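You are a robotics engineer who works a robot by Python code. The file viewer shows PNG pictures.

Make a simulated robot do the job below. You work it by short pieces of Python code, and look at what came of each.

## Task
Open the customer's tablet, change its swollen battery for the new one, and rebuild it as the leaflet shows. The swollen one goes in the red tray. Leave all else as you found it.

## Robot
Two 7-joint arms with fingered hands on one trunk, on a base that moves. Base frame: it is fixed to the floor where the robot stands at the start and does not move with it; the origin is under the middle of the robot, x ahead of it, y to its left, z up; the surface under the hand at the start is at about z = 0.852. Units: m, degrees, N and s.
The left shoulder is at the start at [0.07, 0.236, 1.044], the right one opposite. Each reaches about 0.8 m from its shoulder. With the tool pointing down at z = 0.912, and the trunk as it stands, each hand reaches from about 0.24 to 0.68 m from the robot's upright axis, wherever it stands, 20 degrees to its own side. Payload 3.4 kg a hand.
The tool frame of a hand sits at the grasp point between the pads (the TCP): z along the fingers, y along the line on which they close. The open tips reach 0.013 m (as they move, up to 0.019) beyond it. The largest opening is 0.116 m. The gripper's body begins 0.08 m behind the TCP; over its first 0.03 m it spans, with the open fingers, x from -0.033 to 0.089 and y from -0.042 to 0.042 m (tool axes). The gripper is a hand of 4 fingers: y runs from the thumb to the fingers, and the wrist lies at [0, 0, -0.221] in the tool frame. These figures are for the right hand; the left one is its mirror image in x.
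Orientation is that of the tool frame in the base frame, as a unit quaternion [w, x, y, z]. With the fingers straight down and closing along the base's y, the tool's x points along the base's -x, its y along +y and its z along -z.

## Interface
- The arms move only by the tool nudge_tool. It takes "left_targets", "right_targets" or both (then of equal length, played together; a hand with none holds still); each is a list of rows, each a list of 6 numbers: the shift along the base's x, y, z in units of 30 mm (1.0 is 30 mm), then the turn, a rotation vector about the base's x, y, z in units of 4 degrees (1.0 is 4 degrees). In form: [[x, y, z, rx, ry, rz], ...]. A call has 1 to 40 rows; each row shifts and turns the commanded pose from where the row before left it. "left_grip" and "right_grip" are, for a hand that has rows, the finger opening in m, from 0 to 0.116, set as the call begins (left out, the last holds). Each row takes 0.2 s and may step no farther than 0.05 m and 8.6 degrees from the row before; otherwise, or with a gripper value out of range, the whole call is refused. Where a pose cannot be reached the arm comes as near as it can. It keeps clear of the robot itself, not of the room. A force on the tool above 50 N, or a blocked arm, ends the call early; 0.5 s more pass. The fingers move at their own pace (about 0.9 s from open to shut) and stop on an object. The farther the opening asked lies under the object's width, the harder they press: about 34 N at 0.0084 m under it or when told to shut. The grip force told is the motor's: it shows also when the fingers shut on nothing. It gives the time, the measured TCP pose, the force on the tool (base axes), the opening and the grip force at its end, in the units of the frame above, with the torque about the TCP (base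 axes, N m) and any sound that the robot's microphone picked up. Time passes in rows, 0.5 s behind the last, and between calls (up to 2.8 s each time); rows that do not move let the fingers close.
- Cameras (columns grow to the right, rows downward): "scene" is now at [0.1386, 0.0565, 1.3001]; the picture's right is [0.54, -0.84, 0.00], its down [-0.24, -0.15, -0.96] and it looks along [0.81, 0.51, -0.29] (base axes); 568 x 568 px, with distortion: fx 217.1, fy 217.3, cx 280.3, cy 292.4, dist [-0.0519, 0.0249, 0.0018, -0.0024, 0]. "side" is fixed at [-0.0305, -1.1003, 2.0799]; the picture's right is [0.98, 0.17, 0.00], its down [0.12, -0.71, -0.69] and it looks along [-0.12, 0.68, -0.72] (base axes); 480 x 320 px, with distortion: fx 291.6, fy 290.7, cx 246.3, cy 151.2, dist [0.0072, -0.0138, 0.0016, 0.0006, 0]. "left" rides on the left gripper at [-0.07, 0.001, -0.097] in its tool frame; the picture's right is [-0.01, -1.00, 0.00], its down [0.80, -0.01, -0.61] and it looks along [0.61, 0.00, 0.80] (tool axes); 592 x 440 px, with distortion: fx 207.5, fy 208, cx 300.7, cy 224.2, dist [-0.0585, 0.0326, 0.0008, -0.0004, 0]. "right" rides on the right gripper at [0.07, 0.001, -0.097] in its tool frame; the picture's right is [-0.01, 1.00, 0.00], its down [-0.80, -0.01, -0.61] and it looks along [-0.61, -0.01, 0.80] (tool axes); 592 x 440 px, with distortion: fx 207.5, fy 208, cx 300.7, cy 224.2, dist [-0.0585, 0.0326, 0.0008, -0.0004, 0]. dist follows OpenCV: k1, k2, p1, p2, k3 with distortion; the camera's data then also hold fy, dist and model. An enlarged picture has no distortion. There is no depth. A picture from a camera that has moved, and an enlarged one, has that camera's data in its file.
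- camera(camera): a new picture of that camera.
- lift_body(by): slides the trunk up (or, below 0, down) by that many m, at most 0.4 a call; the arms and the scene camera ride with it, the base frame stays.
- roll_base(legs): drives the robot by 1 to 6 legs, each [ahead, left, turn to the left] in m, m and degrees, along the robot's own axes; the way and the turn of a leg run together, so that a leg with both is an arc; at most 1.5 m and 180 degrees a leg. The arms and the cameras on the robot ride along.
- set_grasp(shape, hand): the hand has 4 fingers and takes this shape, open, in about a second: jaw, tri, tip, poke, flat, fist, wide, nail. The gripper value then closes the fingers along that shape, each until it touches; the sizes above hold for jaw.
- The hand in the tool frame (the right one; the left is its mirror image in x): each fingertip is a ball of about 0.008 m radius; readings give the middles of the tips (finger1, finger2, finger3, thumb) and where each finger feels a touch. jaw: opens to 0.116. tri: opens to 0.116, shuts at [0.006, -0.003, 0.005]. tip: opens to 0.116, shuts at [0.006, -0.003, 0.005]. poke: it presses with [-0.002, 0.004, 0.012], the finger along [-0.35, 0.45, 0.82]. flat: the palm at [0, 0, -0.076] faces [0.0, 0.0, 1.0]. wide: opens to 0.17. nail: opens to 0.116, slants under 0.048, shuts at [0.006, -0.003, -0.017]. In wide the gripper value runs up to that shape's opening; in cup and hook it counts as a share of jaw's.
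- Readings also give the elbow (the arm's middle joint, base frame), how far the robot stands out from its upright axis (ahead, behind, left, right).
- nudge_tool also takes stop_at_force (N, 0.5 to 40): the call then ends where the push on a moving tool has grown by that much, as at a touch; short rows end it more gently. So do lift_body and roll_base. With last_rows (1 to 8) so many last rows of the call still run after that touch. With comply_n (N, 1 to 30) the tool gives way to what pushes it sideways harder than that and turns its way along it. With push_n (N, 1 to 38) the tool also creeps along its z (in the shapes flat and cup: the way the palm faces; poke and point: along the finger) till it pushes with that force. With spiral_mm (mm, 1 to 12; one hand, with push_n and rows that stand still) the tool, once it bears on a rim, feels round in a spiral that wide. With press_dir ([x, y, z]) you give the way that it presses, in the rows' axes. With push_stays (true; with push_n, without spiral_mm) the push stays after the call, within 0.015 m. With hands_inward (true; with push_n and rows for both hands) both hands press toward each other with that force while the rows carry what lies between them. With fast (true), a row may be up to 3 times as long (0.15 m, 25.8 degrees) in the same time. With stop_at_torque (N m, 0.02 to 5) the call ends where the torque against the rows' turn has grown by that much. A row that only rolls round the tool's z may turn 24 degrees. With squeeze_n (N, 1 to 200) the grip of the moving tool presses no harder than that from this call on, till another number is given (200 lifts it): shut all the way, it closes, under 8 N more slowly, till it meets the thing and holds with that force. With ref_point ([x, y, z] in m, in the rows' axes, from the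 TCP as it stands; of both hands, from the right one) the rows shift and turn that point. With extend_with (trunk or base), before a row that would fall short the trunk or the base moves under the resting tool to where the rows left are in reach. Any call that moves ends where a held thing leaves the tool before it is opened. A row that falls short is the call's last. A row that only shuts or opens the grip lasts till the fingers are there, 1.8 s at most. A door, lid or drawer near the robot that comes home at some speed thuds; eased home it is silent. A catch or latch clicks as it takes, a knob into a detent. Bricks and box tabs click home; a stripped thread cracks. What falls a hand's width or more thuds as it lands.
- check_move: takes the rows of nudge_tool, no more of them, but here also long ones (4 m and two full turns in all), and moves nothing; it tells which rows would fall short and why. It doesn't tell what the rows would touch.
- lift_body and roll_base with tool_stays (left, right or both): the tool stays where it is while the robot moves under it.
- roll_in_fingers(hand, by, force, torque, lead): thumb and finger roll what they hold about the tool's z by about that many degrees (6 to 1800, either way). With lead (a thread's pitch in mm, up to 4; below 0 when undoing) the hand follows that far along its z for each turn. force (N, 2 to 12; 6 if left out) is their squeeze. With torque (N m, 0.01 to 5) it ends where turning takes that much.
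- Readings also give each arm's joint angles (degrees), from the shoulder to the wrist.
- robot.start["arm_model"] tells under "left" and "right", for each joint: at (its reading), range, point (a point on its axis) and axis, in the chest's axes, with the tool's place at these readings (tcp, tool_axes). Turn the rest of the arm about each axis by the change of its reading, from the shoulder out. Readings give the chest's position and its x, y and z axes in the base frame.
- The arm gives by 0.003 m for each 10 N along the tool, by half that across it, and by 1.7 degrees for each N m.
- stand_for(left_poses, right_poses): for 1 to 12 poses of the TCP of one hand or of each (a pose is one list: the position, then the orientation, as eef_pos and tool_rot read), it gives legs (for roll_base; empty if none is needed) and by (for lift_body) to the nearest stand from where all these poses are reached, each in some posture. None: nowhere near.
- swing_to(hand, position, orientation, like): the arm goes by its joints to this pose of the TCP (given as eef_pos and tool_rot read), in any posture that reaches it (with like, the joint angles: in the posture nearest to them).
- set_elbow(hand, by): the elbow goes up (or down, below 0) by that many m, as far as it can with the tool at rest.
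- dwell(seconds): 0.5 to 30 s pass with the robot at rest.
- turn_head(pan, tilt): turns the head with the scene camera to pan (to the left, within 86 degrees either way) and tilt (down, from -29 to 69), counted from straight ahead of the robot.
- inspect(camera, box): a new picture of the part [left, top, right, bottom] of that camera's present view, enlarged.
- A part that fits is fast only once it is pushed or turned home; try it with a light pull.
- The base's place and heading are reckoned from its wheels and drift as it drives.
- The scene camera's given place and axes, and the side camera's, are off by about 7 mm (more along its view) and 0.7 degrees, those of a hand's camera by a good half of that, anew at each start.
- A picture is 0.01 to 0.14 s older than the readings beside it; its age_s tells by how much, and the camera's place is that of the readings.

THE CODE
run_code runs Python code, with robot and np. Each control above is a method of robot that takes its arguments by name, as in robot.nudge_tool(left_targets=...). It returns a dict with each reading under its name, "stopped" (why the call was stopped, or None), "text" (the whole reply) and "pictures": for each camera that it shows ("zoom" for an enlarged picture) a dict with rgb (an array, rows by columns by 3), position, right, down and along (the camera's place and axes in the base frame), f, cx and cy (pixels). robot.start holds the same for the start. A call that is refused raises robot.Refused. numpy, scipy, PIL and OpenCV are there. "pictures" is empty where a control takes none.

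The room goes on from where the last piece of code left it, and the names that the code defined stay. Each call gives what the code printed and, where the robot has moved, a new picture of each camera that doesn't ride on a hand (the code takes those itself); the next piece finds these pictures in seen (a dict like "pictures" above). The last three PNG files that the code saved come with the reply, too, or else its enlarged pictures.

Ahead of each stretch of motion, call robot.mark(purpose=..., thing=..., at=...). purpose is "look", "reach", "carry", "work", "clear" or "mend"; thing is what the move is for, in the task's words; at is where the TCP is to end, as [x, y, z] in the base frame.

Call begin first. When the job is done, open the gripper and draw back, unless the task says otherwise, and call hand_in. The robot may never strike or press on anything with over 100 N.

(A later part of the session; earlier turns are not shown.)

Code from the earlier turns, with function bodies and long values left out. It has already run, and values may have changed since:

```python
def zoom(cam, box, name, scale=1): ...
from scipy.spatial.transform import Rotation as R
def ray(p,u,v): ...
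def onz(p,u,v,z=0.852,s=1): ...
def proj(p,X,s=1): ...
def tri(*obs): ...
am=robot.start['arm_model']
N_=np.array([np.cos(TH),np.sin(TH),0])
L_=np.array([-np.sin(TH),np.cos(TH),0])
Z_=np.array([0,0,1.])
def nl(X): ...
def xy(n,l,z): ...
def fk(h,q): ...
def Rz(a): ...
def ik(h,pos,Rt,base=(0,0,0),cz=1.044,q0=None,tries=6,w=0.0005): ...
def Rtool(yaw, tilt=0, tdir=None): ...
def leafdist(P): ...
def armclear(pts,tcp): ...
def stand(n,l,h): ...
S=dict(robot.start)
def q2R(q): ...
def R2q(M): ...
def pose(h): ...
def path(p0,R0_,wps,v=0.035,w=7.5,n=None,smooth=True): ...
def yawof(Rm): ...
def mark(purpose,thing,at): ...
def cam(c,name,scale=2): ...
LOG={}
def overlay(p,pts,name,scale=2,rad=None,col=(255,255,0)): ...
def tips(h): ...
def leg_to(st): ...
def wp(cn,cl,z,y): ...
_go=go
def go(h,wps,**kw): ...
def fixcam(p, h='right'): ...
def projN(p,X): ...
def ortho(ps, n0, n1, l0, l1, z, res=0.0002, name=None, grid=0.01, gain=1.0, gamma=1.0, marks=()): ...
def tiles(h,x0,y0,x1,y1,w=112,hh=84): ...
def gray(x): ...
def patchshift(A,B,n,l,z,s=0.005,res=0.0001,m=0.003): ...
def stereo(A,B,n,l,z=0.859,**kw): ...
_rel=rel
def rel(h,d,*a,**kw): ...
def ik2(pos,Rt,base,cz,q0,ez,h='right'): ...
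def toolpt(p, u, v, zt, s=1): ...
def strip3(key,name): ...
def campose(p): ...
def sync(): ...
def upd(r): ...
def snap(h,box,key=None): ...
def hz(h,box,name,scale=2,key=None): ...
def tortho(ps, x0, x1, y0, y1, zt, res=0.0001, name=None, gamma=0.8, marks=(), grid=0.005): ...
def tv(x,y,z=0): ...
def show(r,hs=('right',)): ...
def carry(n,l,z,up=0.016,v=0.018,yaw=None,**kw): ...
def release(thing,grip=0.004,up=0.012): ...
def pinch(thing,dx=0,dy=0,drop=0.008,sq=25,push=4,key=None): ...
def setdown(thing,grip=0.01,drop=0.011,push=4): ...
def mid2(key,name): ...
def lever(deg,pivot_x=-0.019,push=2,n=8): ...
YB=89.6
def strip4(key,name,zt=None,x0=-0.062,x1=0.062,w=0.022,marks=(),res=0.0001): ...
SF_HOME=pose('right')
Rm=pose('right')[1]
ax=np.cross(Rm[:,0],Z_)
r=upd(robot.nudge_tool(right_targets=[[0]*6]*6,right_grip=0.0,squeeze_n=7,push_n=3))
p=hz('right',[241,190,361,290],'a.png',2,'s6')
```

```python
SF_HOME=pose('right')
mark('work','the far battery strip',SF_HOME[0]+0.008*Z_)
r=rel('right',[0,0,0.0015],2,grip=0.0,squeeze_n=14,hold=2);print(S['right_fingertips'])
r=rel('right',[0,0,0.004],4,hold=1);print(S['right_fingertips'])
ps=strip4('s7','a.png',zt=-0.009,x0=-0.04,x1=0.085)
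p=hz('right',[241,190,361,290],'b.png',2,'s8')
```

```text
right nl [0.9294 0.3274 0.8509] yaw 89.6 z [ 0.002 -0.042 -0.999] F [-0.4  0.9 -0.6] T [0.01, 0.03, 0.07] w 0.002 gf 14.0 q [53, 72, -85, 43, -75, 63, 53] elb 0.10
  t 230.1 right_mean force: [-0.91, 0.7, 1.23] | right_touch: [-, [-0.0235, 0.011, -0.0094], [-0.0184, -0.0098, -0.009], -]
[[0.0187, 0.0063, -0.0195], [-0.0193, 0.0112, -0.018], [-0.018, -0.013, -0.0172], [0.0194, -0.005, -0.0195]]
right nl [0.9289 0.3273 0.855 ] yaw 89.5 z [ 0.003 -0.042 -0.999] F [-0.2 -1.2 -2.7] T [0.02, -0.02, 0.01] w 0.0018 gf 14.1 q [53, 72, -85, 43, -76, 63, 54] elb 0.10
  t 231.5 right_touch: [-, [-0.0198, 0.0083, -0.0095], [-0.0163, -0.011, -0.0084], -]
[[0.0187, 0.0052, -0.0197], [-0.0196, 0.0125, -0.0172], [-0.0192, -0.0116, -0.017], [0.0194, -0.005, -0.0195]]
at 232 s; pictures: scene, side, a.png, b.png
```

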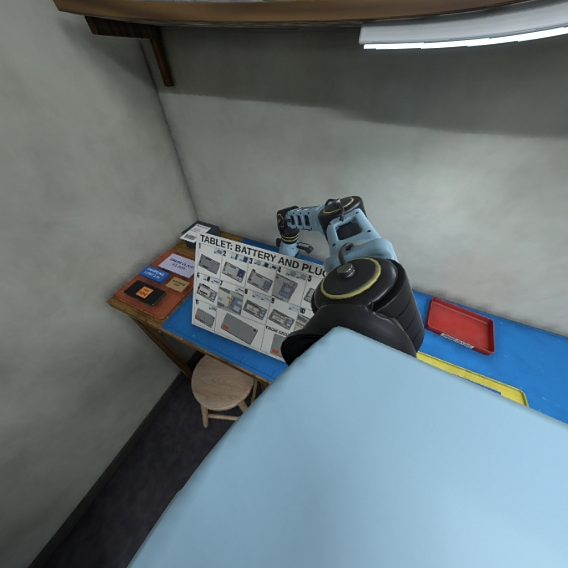

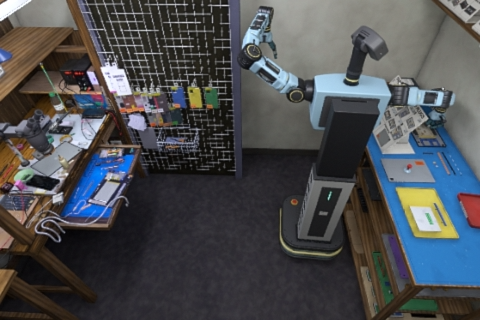

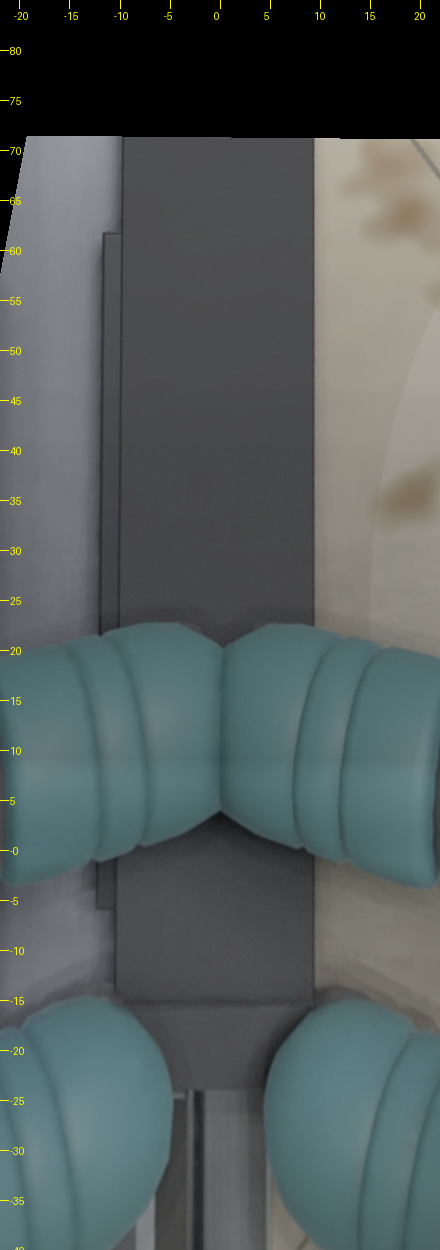

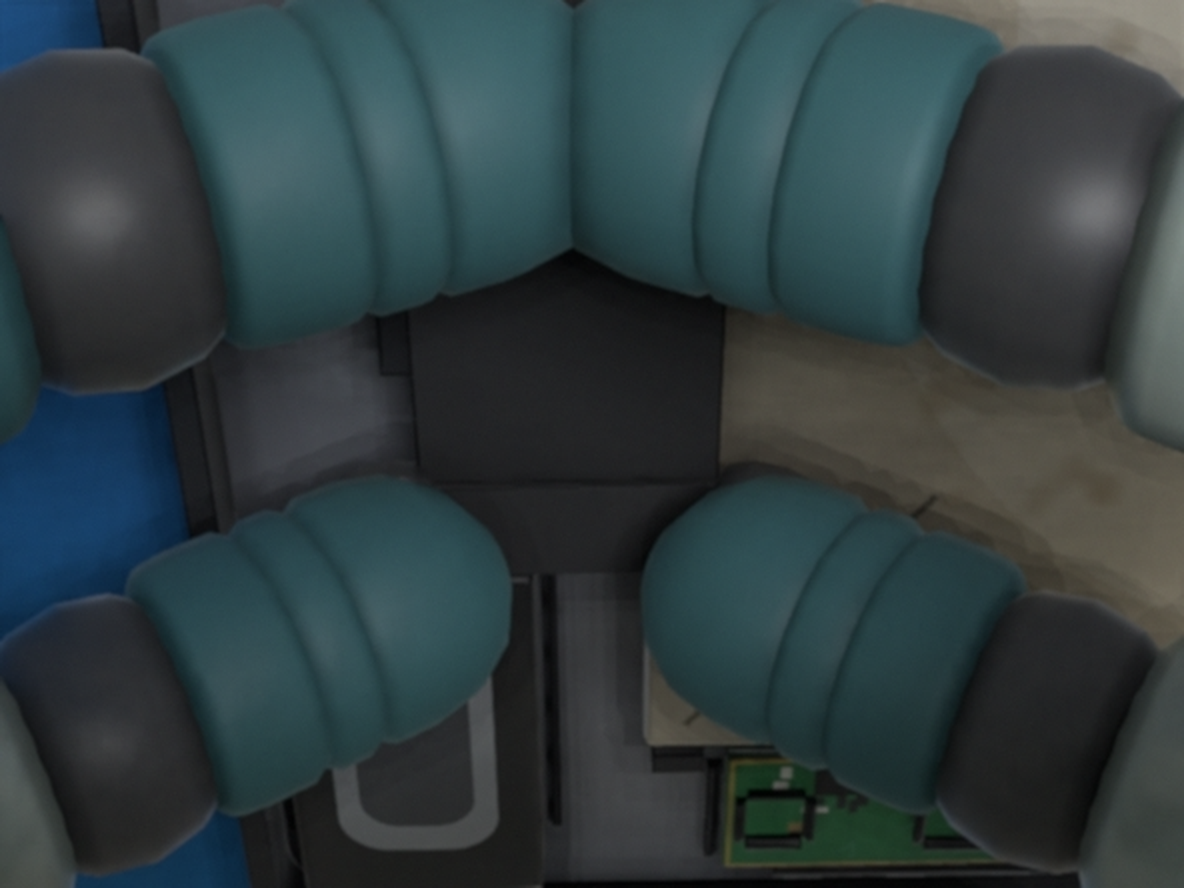

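```python
r=rel('right',[0,0,-0.0052],4,hold=1)
def pry(axis,pivot,deg,push=3,n=8):
    Rm=pose('right')[1];ax=np.array(axis,float);ax/=np.linalg.norm(ax)
    rows=[[0]*6]*2+[[0,0,0]+[float(a) for a in ax*deg/n/4]]*n+[[0]*6]
    r=upd(robot.nudge_tool(right_targets=rows,ref_point=[float(a) for a in Rm@np.array(pivot)],push_n=push,press_dir=[0,0,-1]));show(r);return r
Rm=pose('right')[1]
r=pry(np.cross(-Rm[:,1],Z_),[-0.019,0.011,-0.009],5)
print(S['right_fingertips'])
p=hz('right',[241,190,361,290],'b.png',2,'s9')
```

```text
right nl [0.9291 0.3274 0.8507] yaw 89.5 z [ 0.004 -0.038 -0.999] F [2.3 0.1 2.2] T [0.07, 0.01, 0.02] w 0.0018 gf 14.6 q [53, 72, -84, 43, -75, 63, 53] elb 0.10
  t 232.6 right_touch: [-, [-0.02, 0.009, -0.0093], [-0.0172, -0.0118, -0.0093], -]
right nl [0.9292 0.3268 0.851 ] yaw 89.8 z [ 0.091 -0.043 -0.995] F [1.4 1.2 1.8] T [0.06, 0.03, 0.02] w 0.0018 gf 14.5 q [53, 75, -86, 52, -82, 58, 62] elb 0.10
  t 235.2 right_touch: [-, [-0.0202, 0.0074, -0.0102], [-0.0179, -0.0111, -0.0078], -]
[[0.0187, 0.0052, -0.0197], [-0.0195, 0.0109, -0.0182], [-0.0197, -0.0132, -0.0158], [0.0193, -0.0053, -0.0192]]
at 235 s; pictures: scene, side, b.png
```

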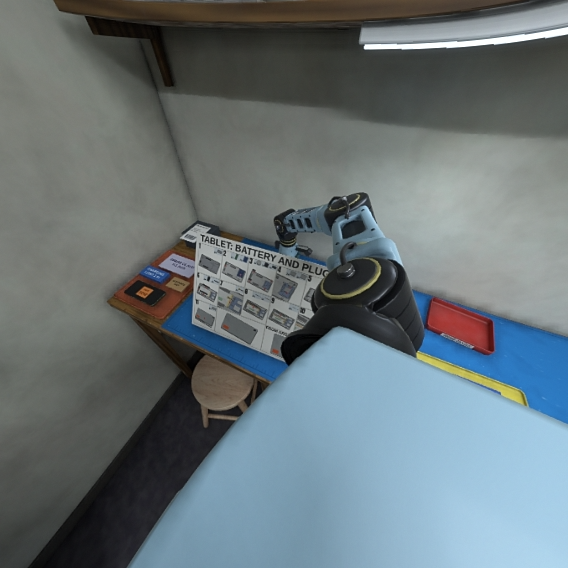

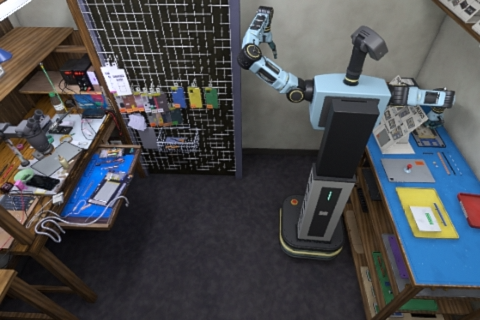

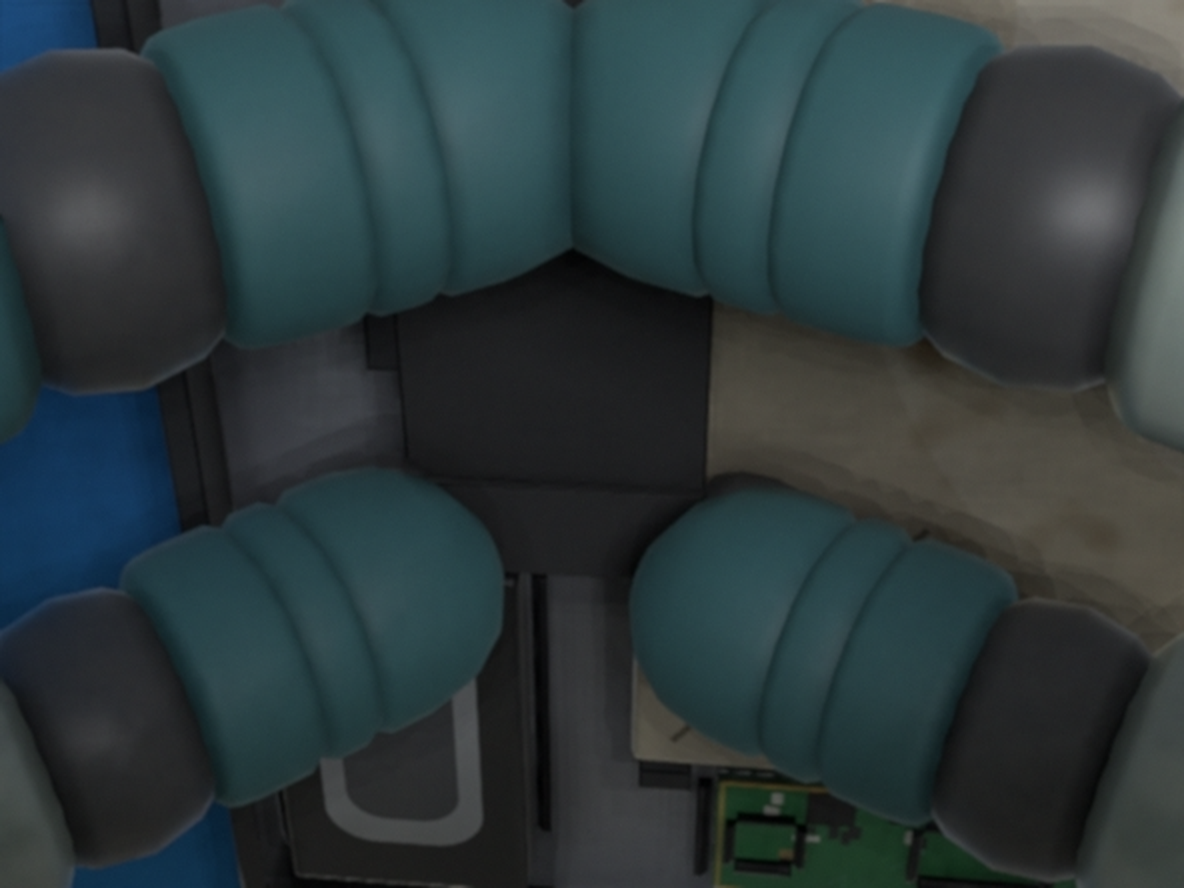

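```python
r=rel('right',[0,0,0],1,grip=0.0,squeeze_n=24,hold=2);print(S['right_fingertips'])
if 'pop' not in r['text']:
    Rm=pose('right')[1]
    r=pry(np.cross(-Rm[:,1],Z_),[-0.019,0.010,-0.009],5)
    print(S['right_fingertips'])
p=hz('right',[241,190,361,290],'b.png',2,'s10')
```

```text
right nl [0.9289 0.3267 0.8509] yaw 89.8 z [ 0.092 -0.044 -0.995] F [-0.8  1.1  1.8] T [0.05, 0.03, 0.04] w 0.0013 gf 24.1 q [53, 75, -86, 52, -82, 58, 62] elb 0.10
  t 235.8 right_mean force: [-0.58, 1.88, 2.03] | right_touch: [-, [-0.0203, 0.008, -0.0105], [-0.0196, -0.0105, -0.0079], -]
[[0.0187, 0.0052, -0.0197], [-0.0195, 0.0109, -0.0182], [-0.0187, -0.0126, -0.0164], [0.0187, -0.0046, -0.02]]
right nl [0.9296 0.3269 0.8479] yaw 89.5 z [ 0.176 -0.039 -0.984] F [ 0.2 -0.   3.6] T [-0.01, 0.04, -0.02] w 0.0002 gf 23.7 q [53, 77, -88, 58, -89, 55, 70] elb 0.11
  t 238.4 
[[0.019, 0.0046, -0.0184], [-0.0196, 0.0055, -0.0207], [-0.0191, -0.005, -0.0208], [0.0194, -0.0049, -0.0187]]
at 238 s; pictures: scene, side, b.png
```

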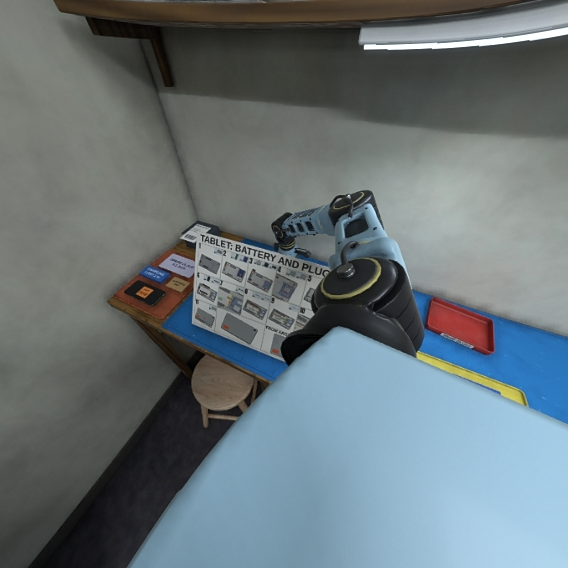

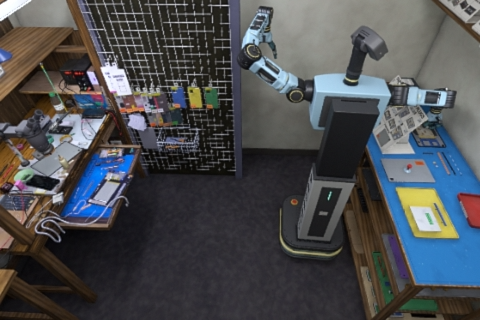

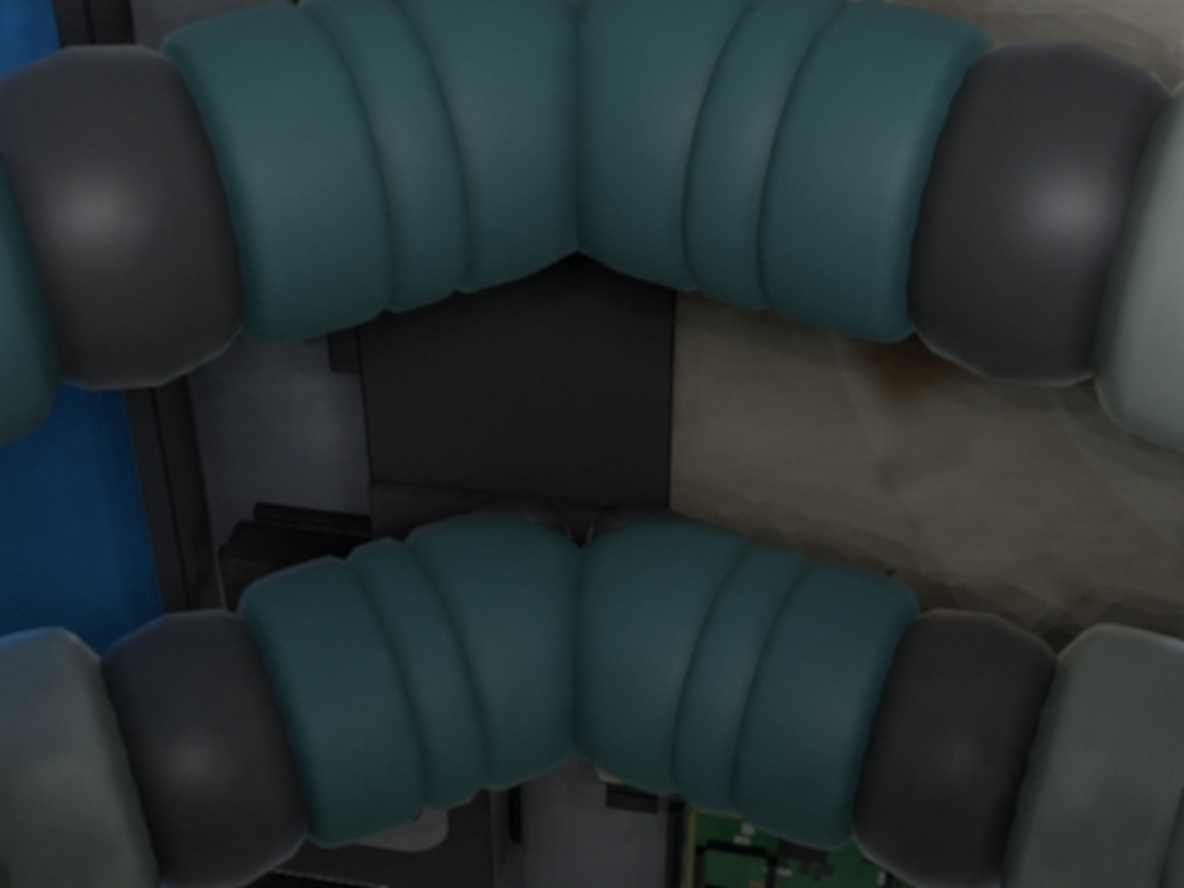

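```python
p,Rm=pose('right')
def Rp(yaw,pitch):
    Rt=Rtool(yaw);ax=np.cross(Rt[:,0],Z_);return R.from_rotvec(ax*np.radians(pitch)).as_matrix()@Rt
wps=[(p+0.006*Z_,Rtool(YB)),(xy(0.929,0.3655,0.856),Rtool(YB)),(xy(0.929,0.3655,0.85),Rtool(YB)),(xy(0.929,0.3655,0.8515),Rp(YB,4.5))]
print(robot.check_move(right_targets=path(p,Rm,wps,v=0.015,w=3))['text'])
print(S['chest position'])
for dl,dn in[(0,0),(0.02,0.005),(0.03,0.01)]:
  for P,Rt in wps[2:]:
    e,q,pts=ik2(P,Rt,stand(0.2397+dn,0.0085+dl,86),S['chest position'][2],S['right_joint angles'],0.0);print(dl,round(e,3),q.round(0),round(armclear(pts,P),3),nl(pts[3]).round(3))
pe=zoom('scene',[170,340,300,440],'c.png',1.6)
```

```text
every row is in reach
right fingertips at the last pose, as now bent (base frame): [[0.854, 0.496, 0.872], [0.848, 0.533, 0.87], [0.858, 0.535, 0.87], [0.864, 0.498, 0.872]]
[0.2372, 0.0516, 1.2762]
0 0.002 [  69.   53. -141.   17.  -24.   62.   38.] 0.059 [0.701 0.202 1.192]
0 0.061 [ 59.  52. -83.  11. -79.  70.  43.] 0.047 [0.691 0.21  1.18 ]
0.02 0.001 [  78.   64. -136.   37.  -42.   55.   46.] 0.098 [0.732 0.193 1.228]
0.02 0.001 [  75.   58. -139.   28.  -37.   61.   45.] 0.082 [0.718 0.213 1.213]
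0.03 0.0 [  86.   66. -145.   44.  -41.   52.   47.] 0.112 [0.743 0.195 1.243]
0.03 0.001 [  81.   62. -143.   38.  -41.   57.   48.] 0.101 [0.734 0.211 1.231]
at 238 s; pictures: scene, side, c.png
```

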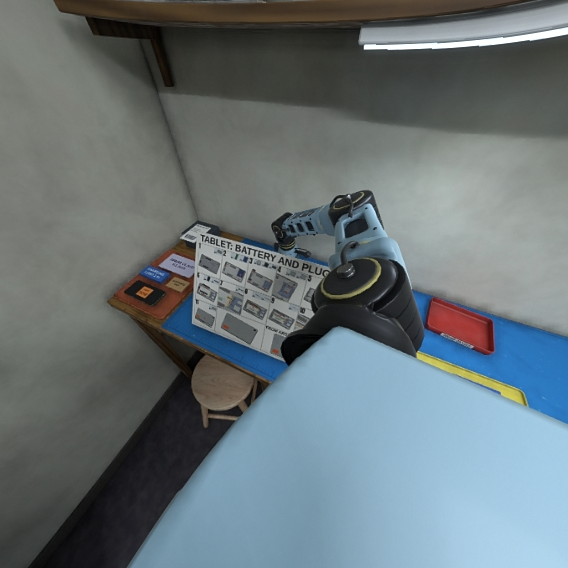

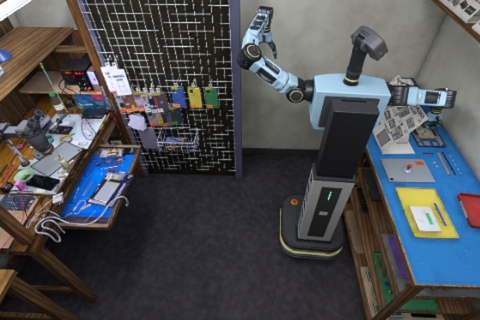

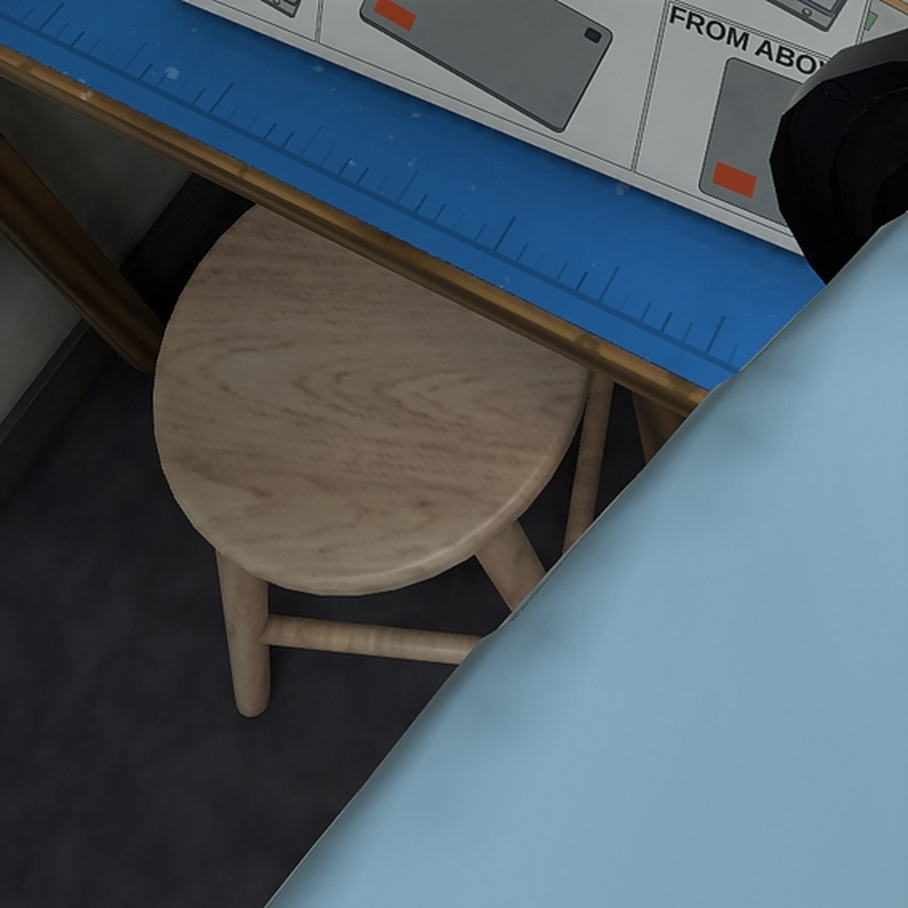

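```python
import inspect as _i
p=cam('scene','a.png',2)
p=cam('right','b.png',2)
p=cam('side','c.png',2)
print(robot.start['text'][:3000] if 'text' in robot.start else robot.start.keys())
```

```text
t: 0.0
left_eef_pos: [0.3878, 0.4108, 1.0562]
left_tool_rot: [-0.001, 0.0, 1.0, -0.001]
left_force: [0.2, -0.3, -0.5]
left_wrist_torque: [-0.04, 0.04, -0.02]
left_gripper_width: 0.116
left_grasp_force: 0.0
left_shape: jaw
left_fingertips: [[-0.0192, 0.0654, 0.0043], [0.0197, 0.0654, 0.0051], [0.0193, -0.0664, 0.0048], [-0.0188, -0.0663, 0.0057]]
left_joint angles: [-0.4, 120.9, 20.2, 96.1, 123.8, -103.5, 105.9]
left_elbow: [0.0959, 0.4653, 1.1942]
right_eef_pos: [0.5346, -0.0049, 1.0855]
right_tool_rot: [-0.001, 0.0, 1.0, -0.001]
right_force: [-0.1, -0.4, -0.4]
right_wrist_torque: [0.0, 0.0, -0.03]
right_gripper_width: 0.1163
right_grasp_force: 0.0
right_shape: jaw
right_fingertips: [[0.0196, 0.0663, 0.0045], [-0.0186, 0.0663, 0.0056], [-0.0193, -0.0661, 0.0049], [0.0192, -0.0654, 0.0051]]
right_joint angles: [121.4, -15.5, -100.0, 15.2, -63.5, 114.0, 123.7]
right_elbow: [0.2917, -0.1361, 1.1738]
trunk travel left (down, up): [-0.55, 0.39]
robot x, y, heading: [0.0017, -0.0003, 0.1]
stands out: [0.584, 0.263, 0.539, 0.299]
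chest position: [0.0026, 0.0022, 1.044]
chest axes: [[1.0, 0.0, -0.0025], [0.0, 1.0, -0.0017], [0.0025, 0.0017, 1.0]]
head pan, tilt: [32.4, 16.4]
at 238 s; pictures: a.png, b.png, c.png
```

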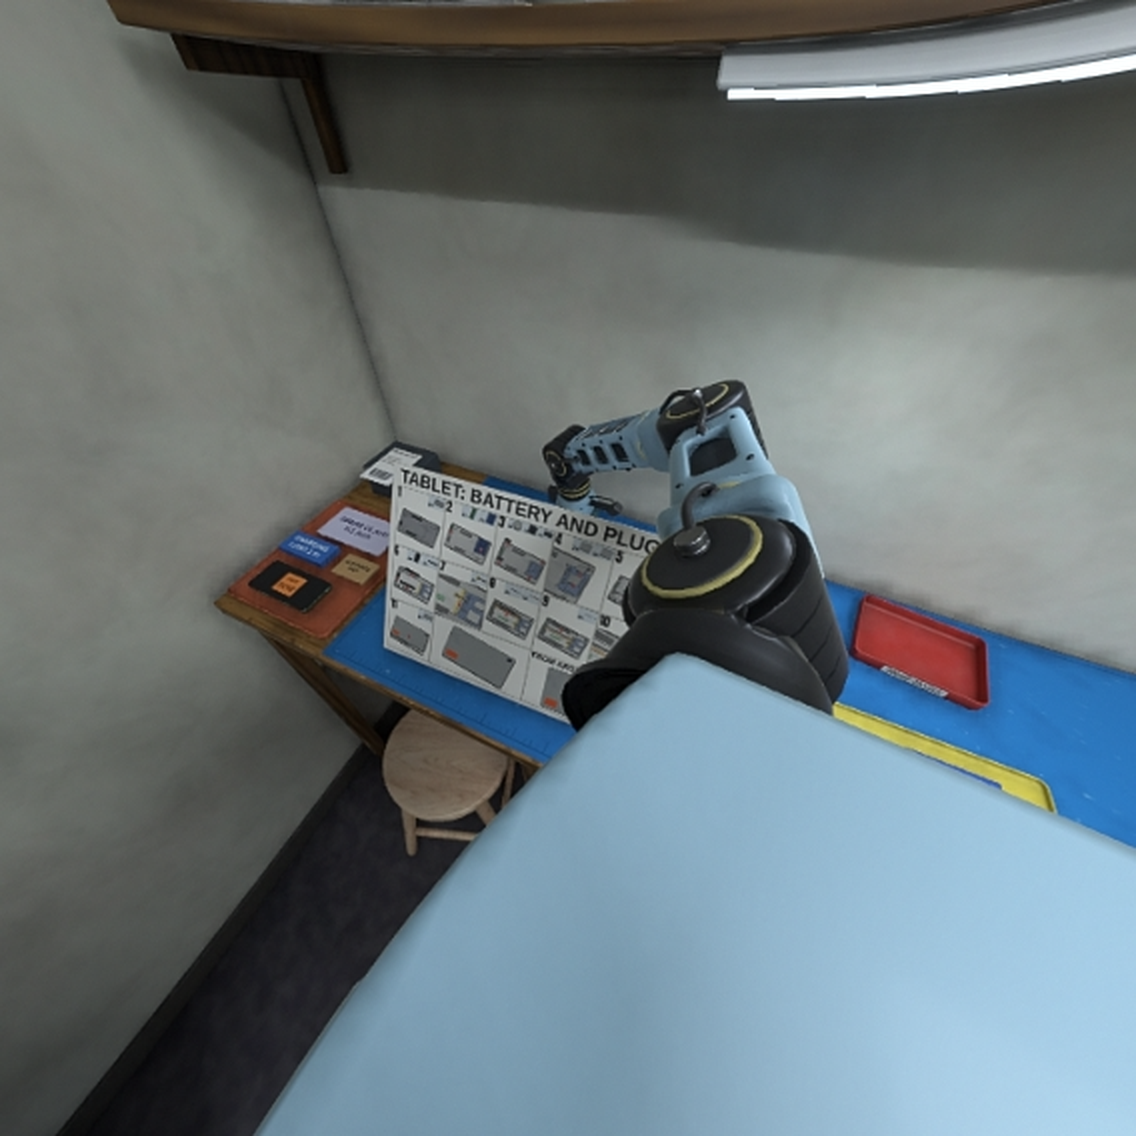

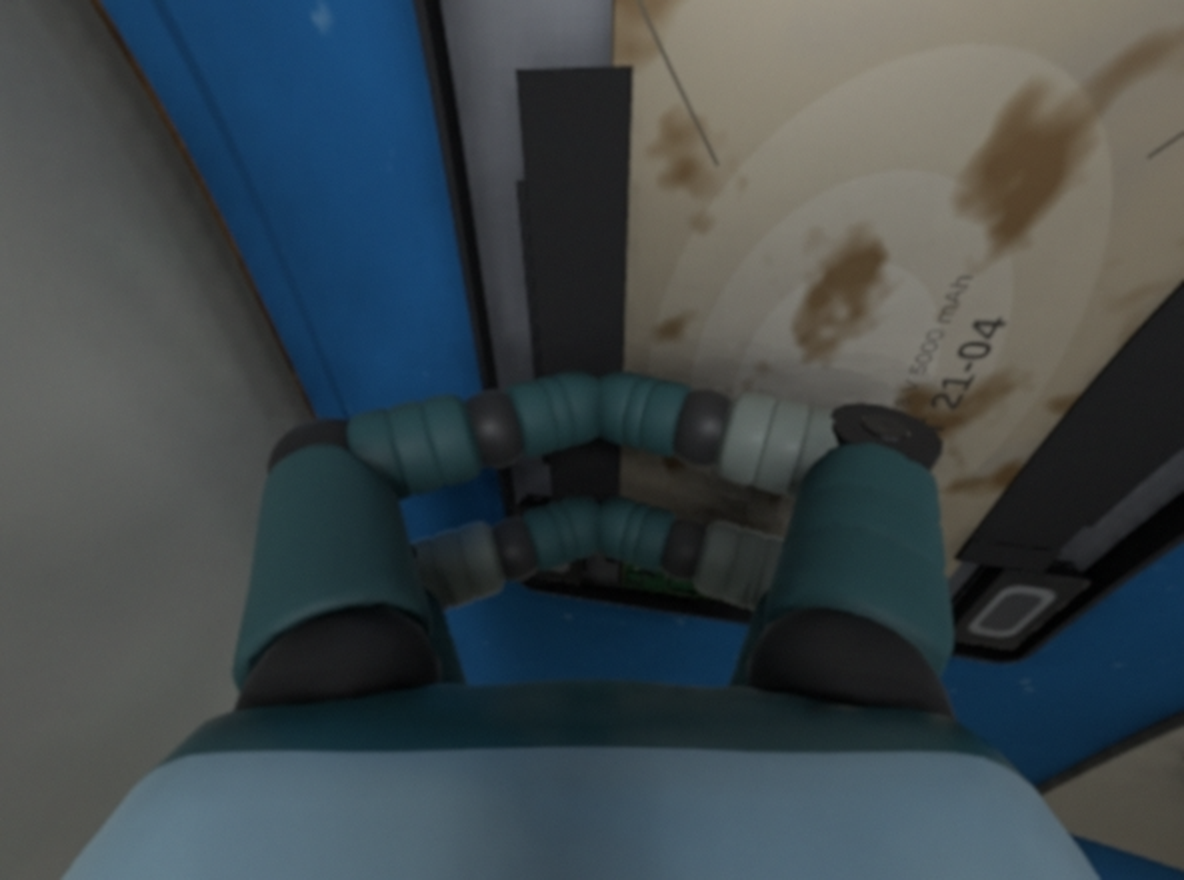

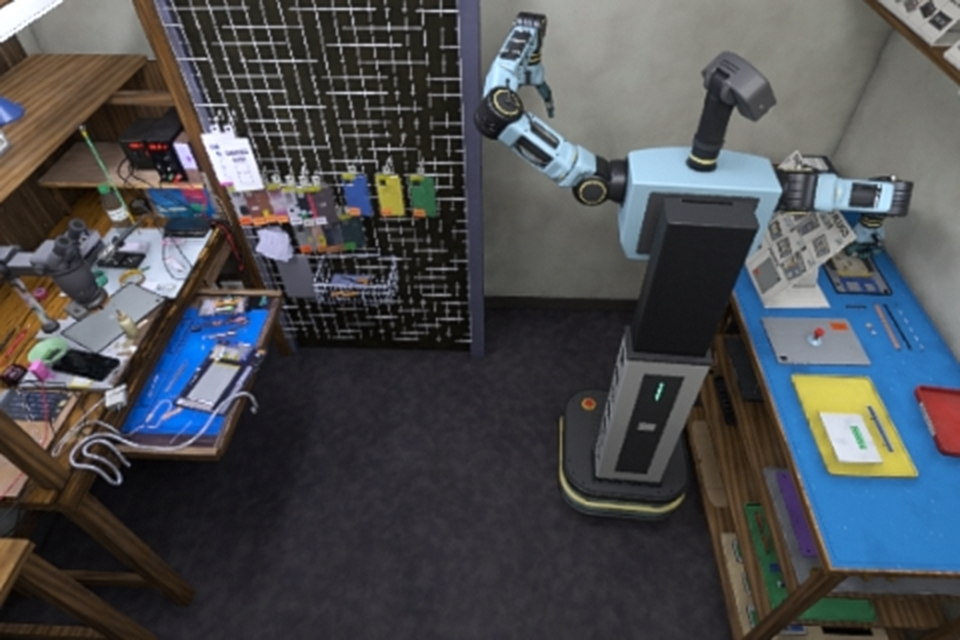

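```python
print(type(LOG['t0']), len(LOG['t0']) if isinstance(LOG['t0'],list) else LOG['t0'].keys())
ortho(LOG['t0'],0.78,0.97,0.14,0.41,0.86,0.00022,'a.png',gamma=0.7)
ortho(LOG['t4'],0.78,0.97,0.14,0.41,0.86,0.00022,'b.png',gamma=0.7)
p=zoom('scene',[190,240,300,330],'c.png',2)
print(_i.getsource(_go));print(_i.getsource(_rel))
```

```text
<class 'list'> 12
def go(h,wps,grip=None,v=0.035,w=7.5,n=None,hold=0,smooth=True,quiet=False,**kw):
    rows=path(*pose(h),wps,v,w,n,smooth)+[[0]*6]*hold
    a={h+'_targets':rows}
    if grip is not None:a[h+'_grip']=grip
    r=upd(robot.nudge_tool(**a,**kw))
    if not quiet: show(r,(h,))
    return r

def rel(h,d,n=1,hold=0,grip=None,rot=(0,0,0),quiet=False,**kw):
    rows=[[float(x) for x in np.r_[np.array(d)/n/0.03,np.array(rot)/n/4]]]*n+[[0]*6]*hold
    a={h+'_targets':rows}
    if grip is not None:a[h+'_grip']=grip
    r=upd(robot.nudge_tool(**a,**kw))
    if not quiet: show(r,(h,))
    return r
at 238 s; pictures: a.png, b.png, c.png
```

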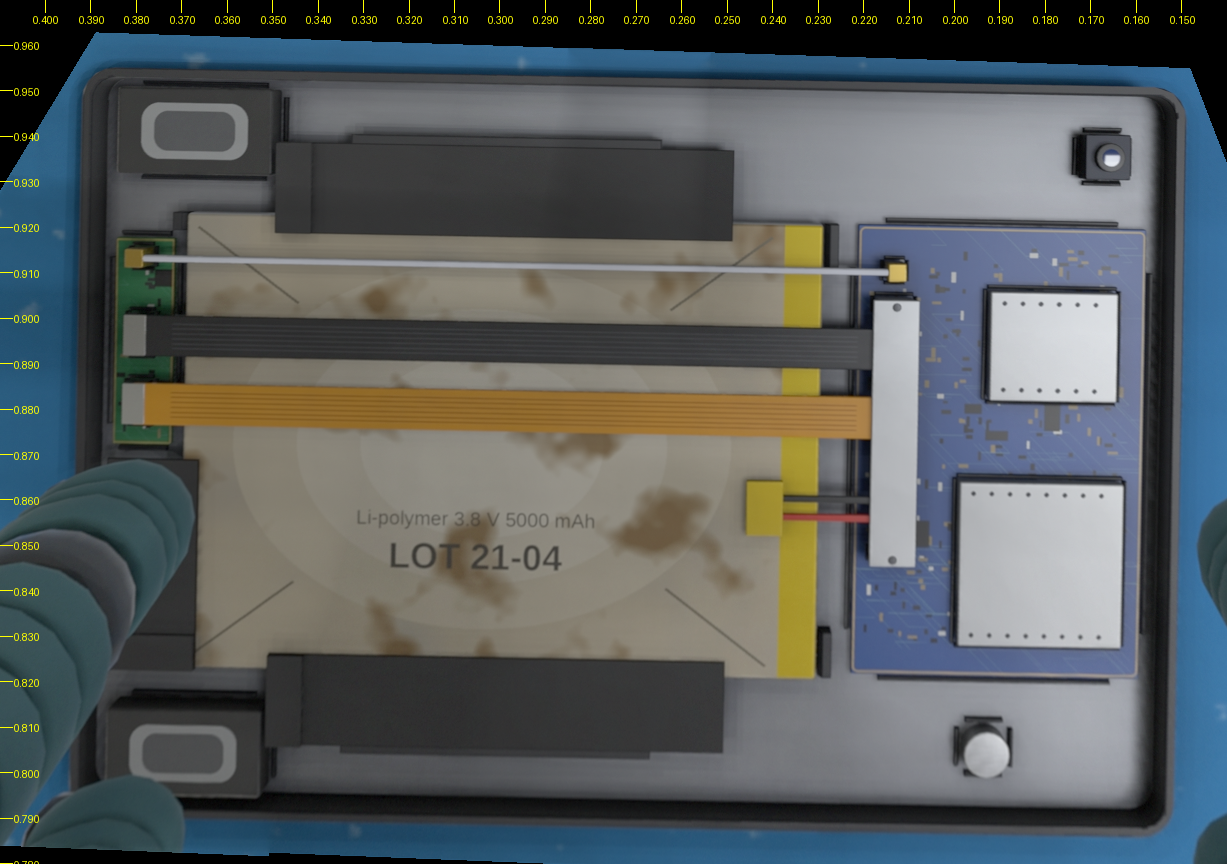

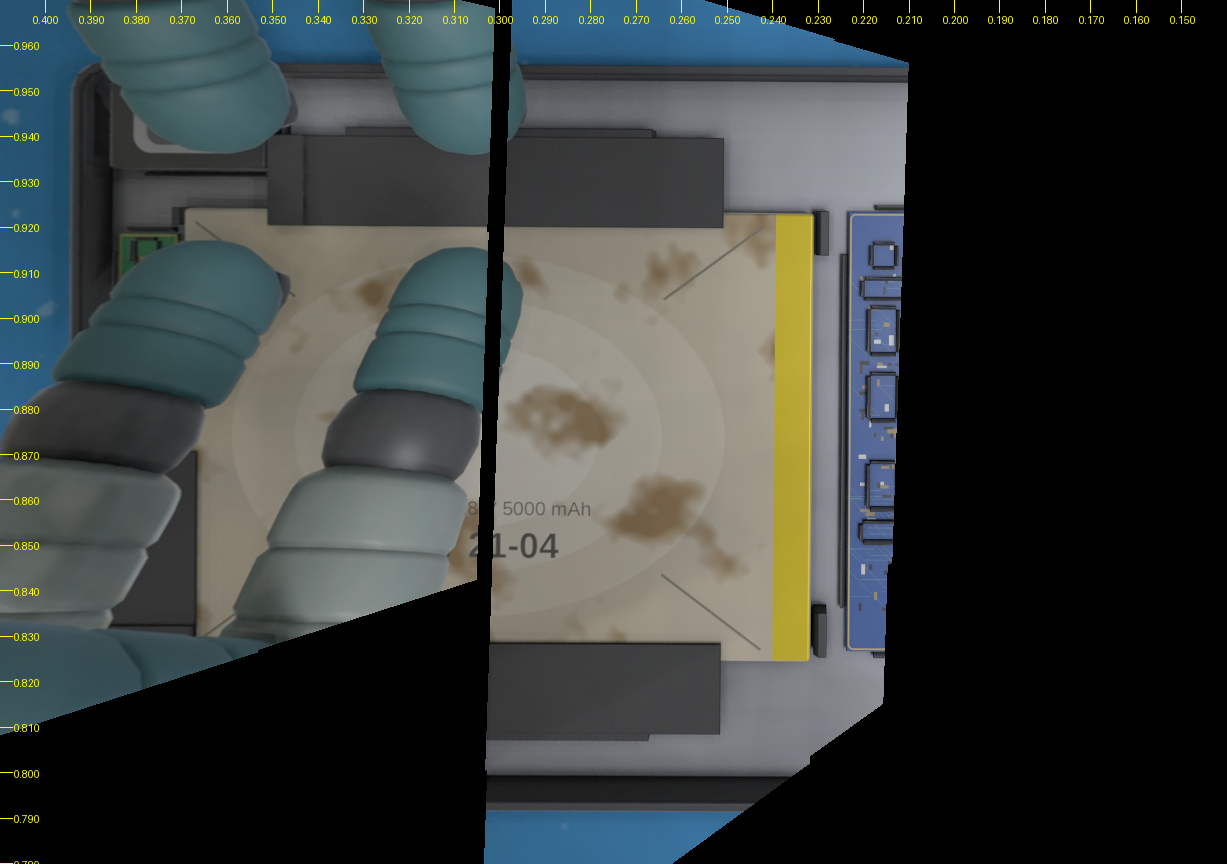

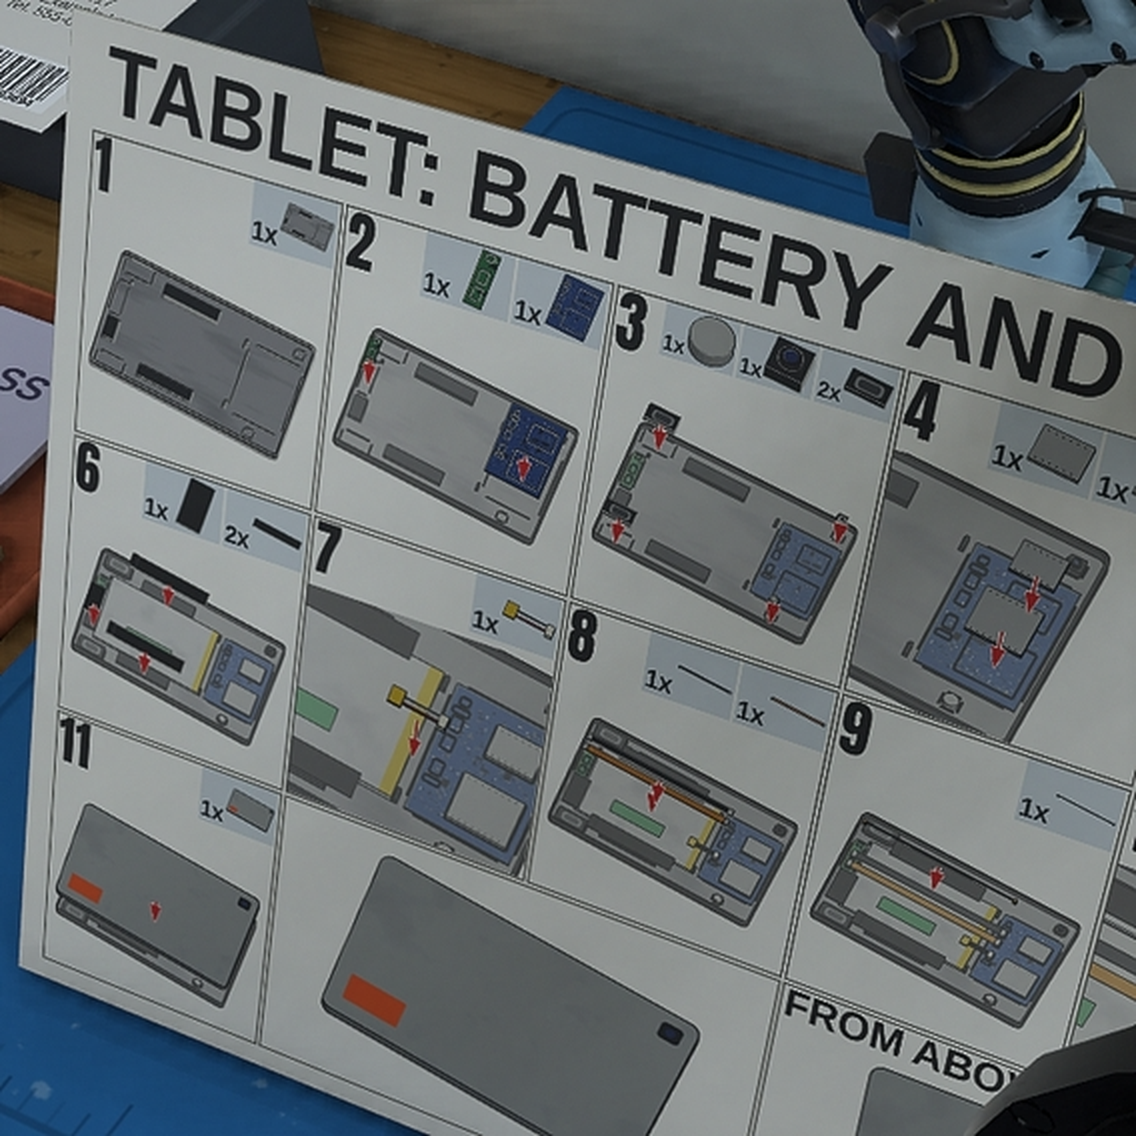

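```python
e=np.array(S['right_elbow']);print(nl(e),leafdist(e),S['right_joint angles'],S['robot x, y, heading'],S['chest position'])
for dn,dl in[(0,0.03),(0.01,0.03),(0.01,0.04),(0.02,0.04)]:
    print(dn,dl,leafdist(e+dn*N_+dl*L_))
print(np.array(am['right']['range']))
q0=S['right_joint angles']
for st in [(0.2397,0.0085,86),(0.25,0.0385,86),(0.25,0.05,86)]:
  for tg,yw in[((0.929,0.3655,0.85),89.6),((0.818,0.3655,0.85),89.6),((0.809,0.376,0.85),179.6),((0.94,-0.06,0.845),89.6),((0.89,-0.06,0.845),89.6),((0.825,-0.08,0.845),179.6)]:
    for ez in (0.1,):
        er,q,pts=ik2(xy(*tg),Rtool(yw),stand(*st),1.276,q0,ez)
        print(st,tg,round(er,4),q.round(0),'clr %.3f'%armclear(pts,xy(*tg)),nl(pts[3]).round(3))
```

```text
[0.7463 0.1159 1.2242] 0.11000635460684194 [53.6, 77.6, -88.3, 58.4, -89.7, 55.3, 70.6] [0.235, 0.0479, 95.5] [0.2372, 0.0516, 1.2762]
0 0.03 0.11000635460684194
0.01 0.03 0.11360782163462735
0.01 0.04 0.11360782163462735
0.02 0.04 0.1179494646840092
[[ -66.  170.]
 [ -23.  147.]
 [-147.  147.]
 [   2.  144.]
 [-164.  164.]
 [-115.  115.]
 [-172.  172.]]
(0.2397, 0.0085, 86) (0.929, 0.3655, 0.85) 0.0042 [  70.   53. -145.   18.  -22.   61.   38.] clr 0.061 [0.702 0.203 1.194]
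(0.2397, 0.0085, 86) (0.818, 0.3655, 0.85) 0.0001 [  99.   72. -145.   73.  -69.   48.   78.] clr 0.083 [0.743 0.146 1.269]
(0.2397, 0.0085, 86) (0.809, 0.376, 0.85) 0.0001 [  99.   70. -145.   73.  -69.   47.  -10.] clr 0.076 [0.739 0.155 1.269]
(0.2397, 0.0085, 86) (0.94, -0.06, 0.845) 0.0003 [  44.  105. -136.   65.    0.   35.  -14.] clr 0.182 [ 0.747 -0.01   1.297]
(0.2397, 0.0085, 86) (0.89, -0.06, 0.845) 0.0001 [  34.  111. -126.   82.    0.   25.  -16.] clr 0.181 [ 0.741 -0.016  1.329]
(0.2397, 0.0085, 86) (0.825, -0.08, 0.845) 0.0001 [  30.  116. -128.   97. -162.  -16.   54.] clr 0.174 [ 0.733 -0.023  1.351]
(0.25, 0.0385, 86) (0.929, 0.3655, 0.85) 0.0005 [  86.   66. -145.   44.  -41.   52.   48.] clr 0.113 [0.744 0.194 1.243]
(0.25, 0.0385, 86) (0.818, 0.3655, 0.85) 0.0001 [ 103.   80. -145.   82.  -80.   49.   84.] clr 0.090 [0.762 0.139 1.267]
(0.25, 0.0385, 86) (0.809, 0.376, 0.85) 0.0001 [ 102.   78. -145.   82.  -79.   48.   -5.] clr 0.084 [0.76  0.149 1.269]
(0.25, 0.0385, 86) (0.94, -0.06, 0.845) 0.0003 [  53.  108. -144.   66.    0.   35.  -18.] clr 0.179 [0.752 0.003 1.298]
(0.25, 0.0385, 86) (0.89, -0.06, 0.845) 0.0001 [  41.  113. -135.   82.    3.   25.  -22.] clr 0.177 [ 0.746 -0.002  1.329]
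(0.25, 0.0385, 86) (0.825, -0.08, 0.845) 0.0001 [  38.  118. -137.   96. -162.  -16.   49.] clr 0.172 [ 0.736 -0.013  1.35 ]
(0.25, 0.05, 86) (0.929, 0.3655, 0.85) 0.0004 [  88.   69. -145.   48.  -45.   51.   49.] clr 0.118 [0.749 0.194 1.248]
(0.25, 0.05, 86) (0.818, 0.3655, 0.85) 0.0001 [ 104.   83. -145.   84.  -83.   50.   84.] clr 0.090 [0.765 0.136 1.265]
(0.25, 0.05, 86) (0.809, 0.376, 0.85) 0.0001 [ 104.   81. -145.   84.  -82.   49.   -4.] clr 0.084 [0.763 0.147 1.267]
(0.25, 0.05, 86) (0.94, -0.06, 0.845) 0.0005 [  43.  103. -145.   64.   19.   37.  -29.] clr 0.167 [0.758 0.034 1.293]
(0.25, 0.05, 86) (0.89, -0.06, 0.845) 0.0001 [  46.  114. -138.   81.    0.   26.  -22.] clr 0.175 [ 0.743 -0.001  1.327]
(0.25, 0.05, 86) (0.825, -0.08, 0.845) 0.0001 [  40.  119. -140.   95. -162.  -17.   48.] clr 0.169 [ 0.734 -0.008  1.348]
at 238 s; pictures: none, as the robot has not moved
```

```python
p=zoom('side',[260,170,380,270],'a.png',2)
print(S['stands out'])
ps=robot.camera(camera='side')['pictures']['side']
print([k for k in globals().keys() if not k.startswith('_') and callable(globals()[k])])
p2=zoom('scene',[170,330,290,450],'b.png',1.5)
```

```text
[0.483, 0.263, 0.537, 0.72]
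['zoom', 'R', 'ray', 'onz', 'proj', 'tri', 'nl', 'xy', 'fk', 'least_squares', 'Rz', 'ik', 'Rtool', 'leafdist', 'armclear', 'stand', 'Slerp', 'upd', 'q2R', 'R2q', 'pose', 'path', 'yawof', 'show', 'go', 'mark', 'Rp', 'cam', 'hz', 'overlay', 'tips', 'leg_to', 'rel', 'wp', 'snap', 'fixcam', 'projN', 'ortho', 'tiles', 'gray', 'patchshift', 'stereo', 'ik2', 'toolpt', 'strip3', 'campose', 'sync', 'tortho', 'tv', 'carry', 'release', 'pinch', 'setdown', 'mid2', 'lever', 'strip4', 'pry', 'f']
at 238 s; pictures: a.png, b.png
```

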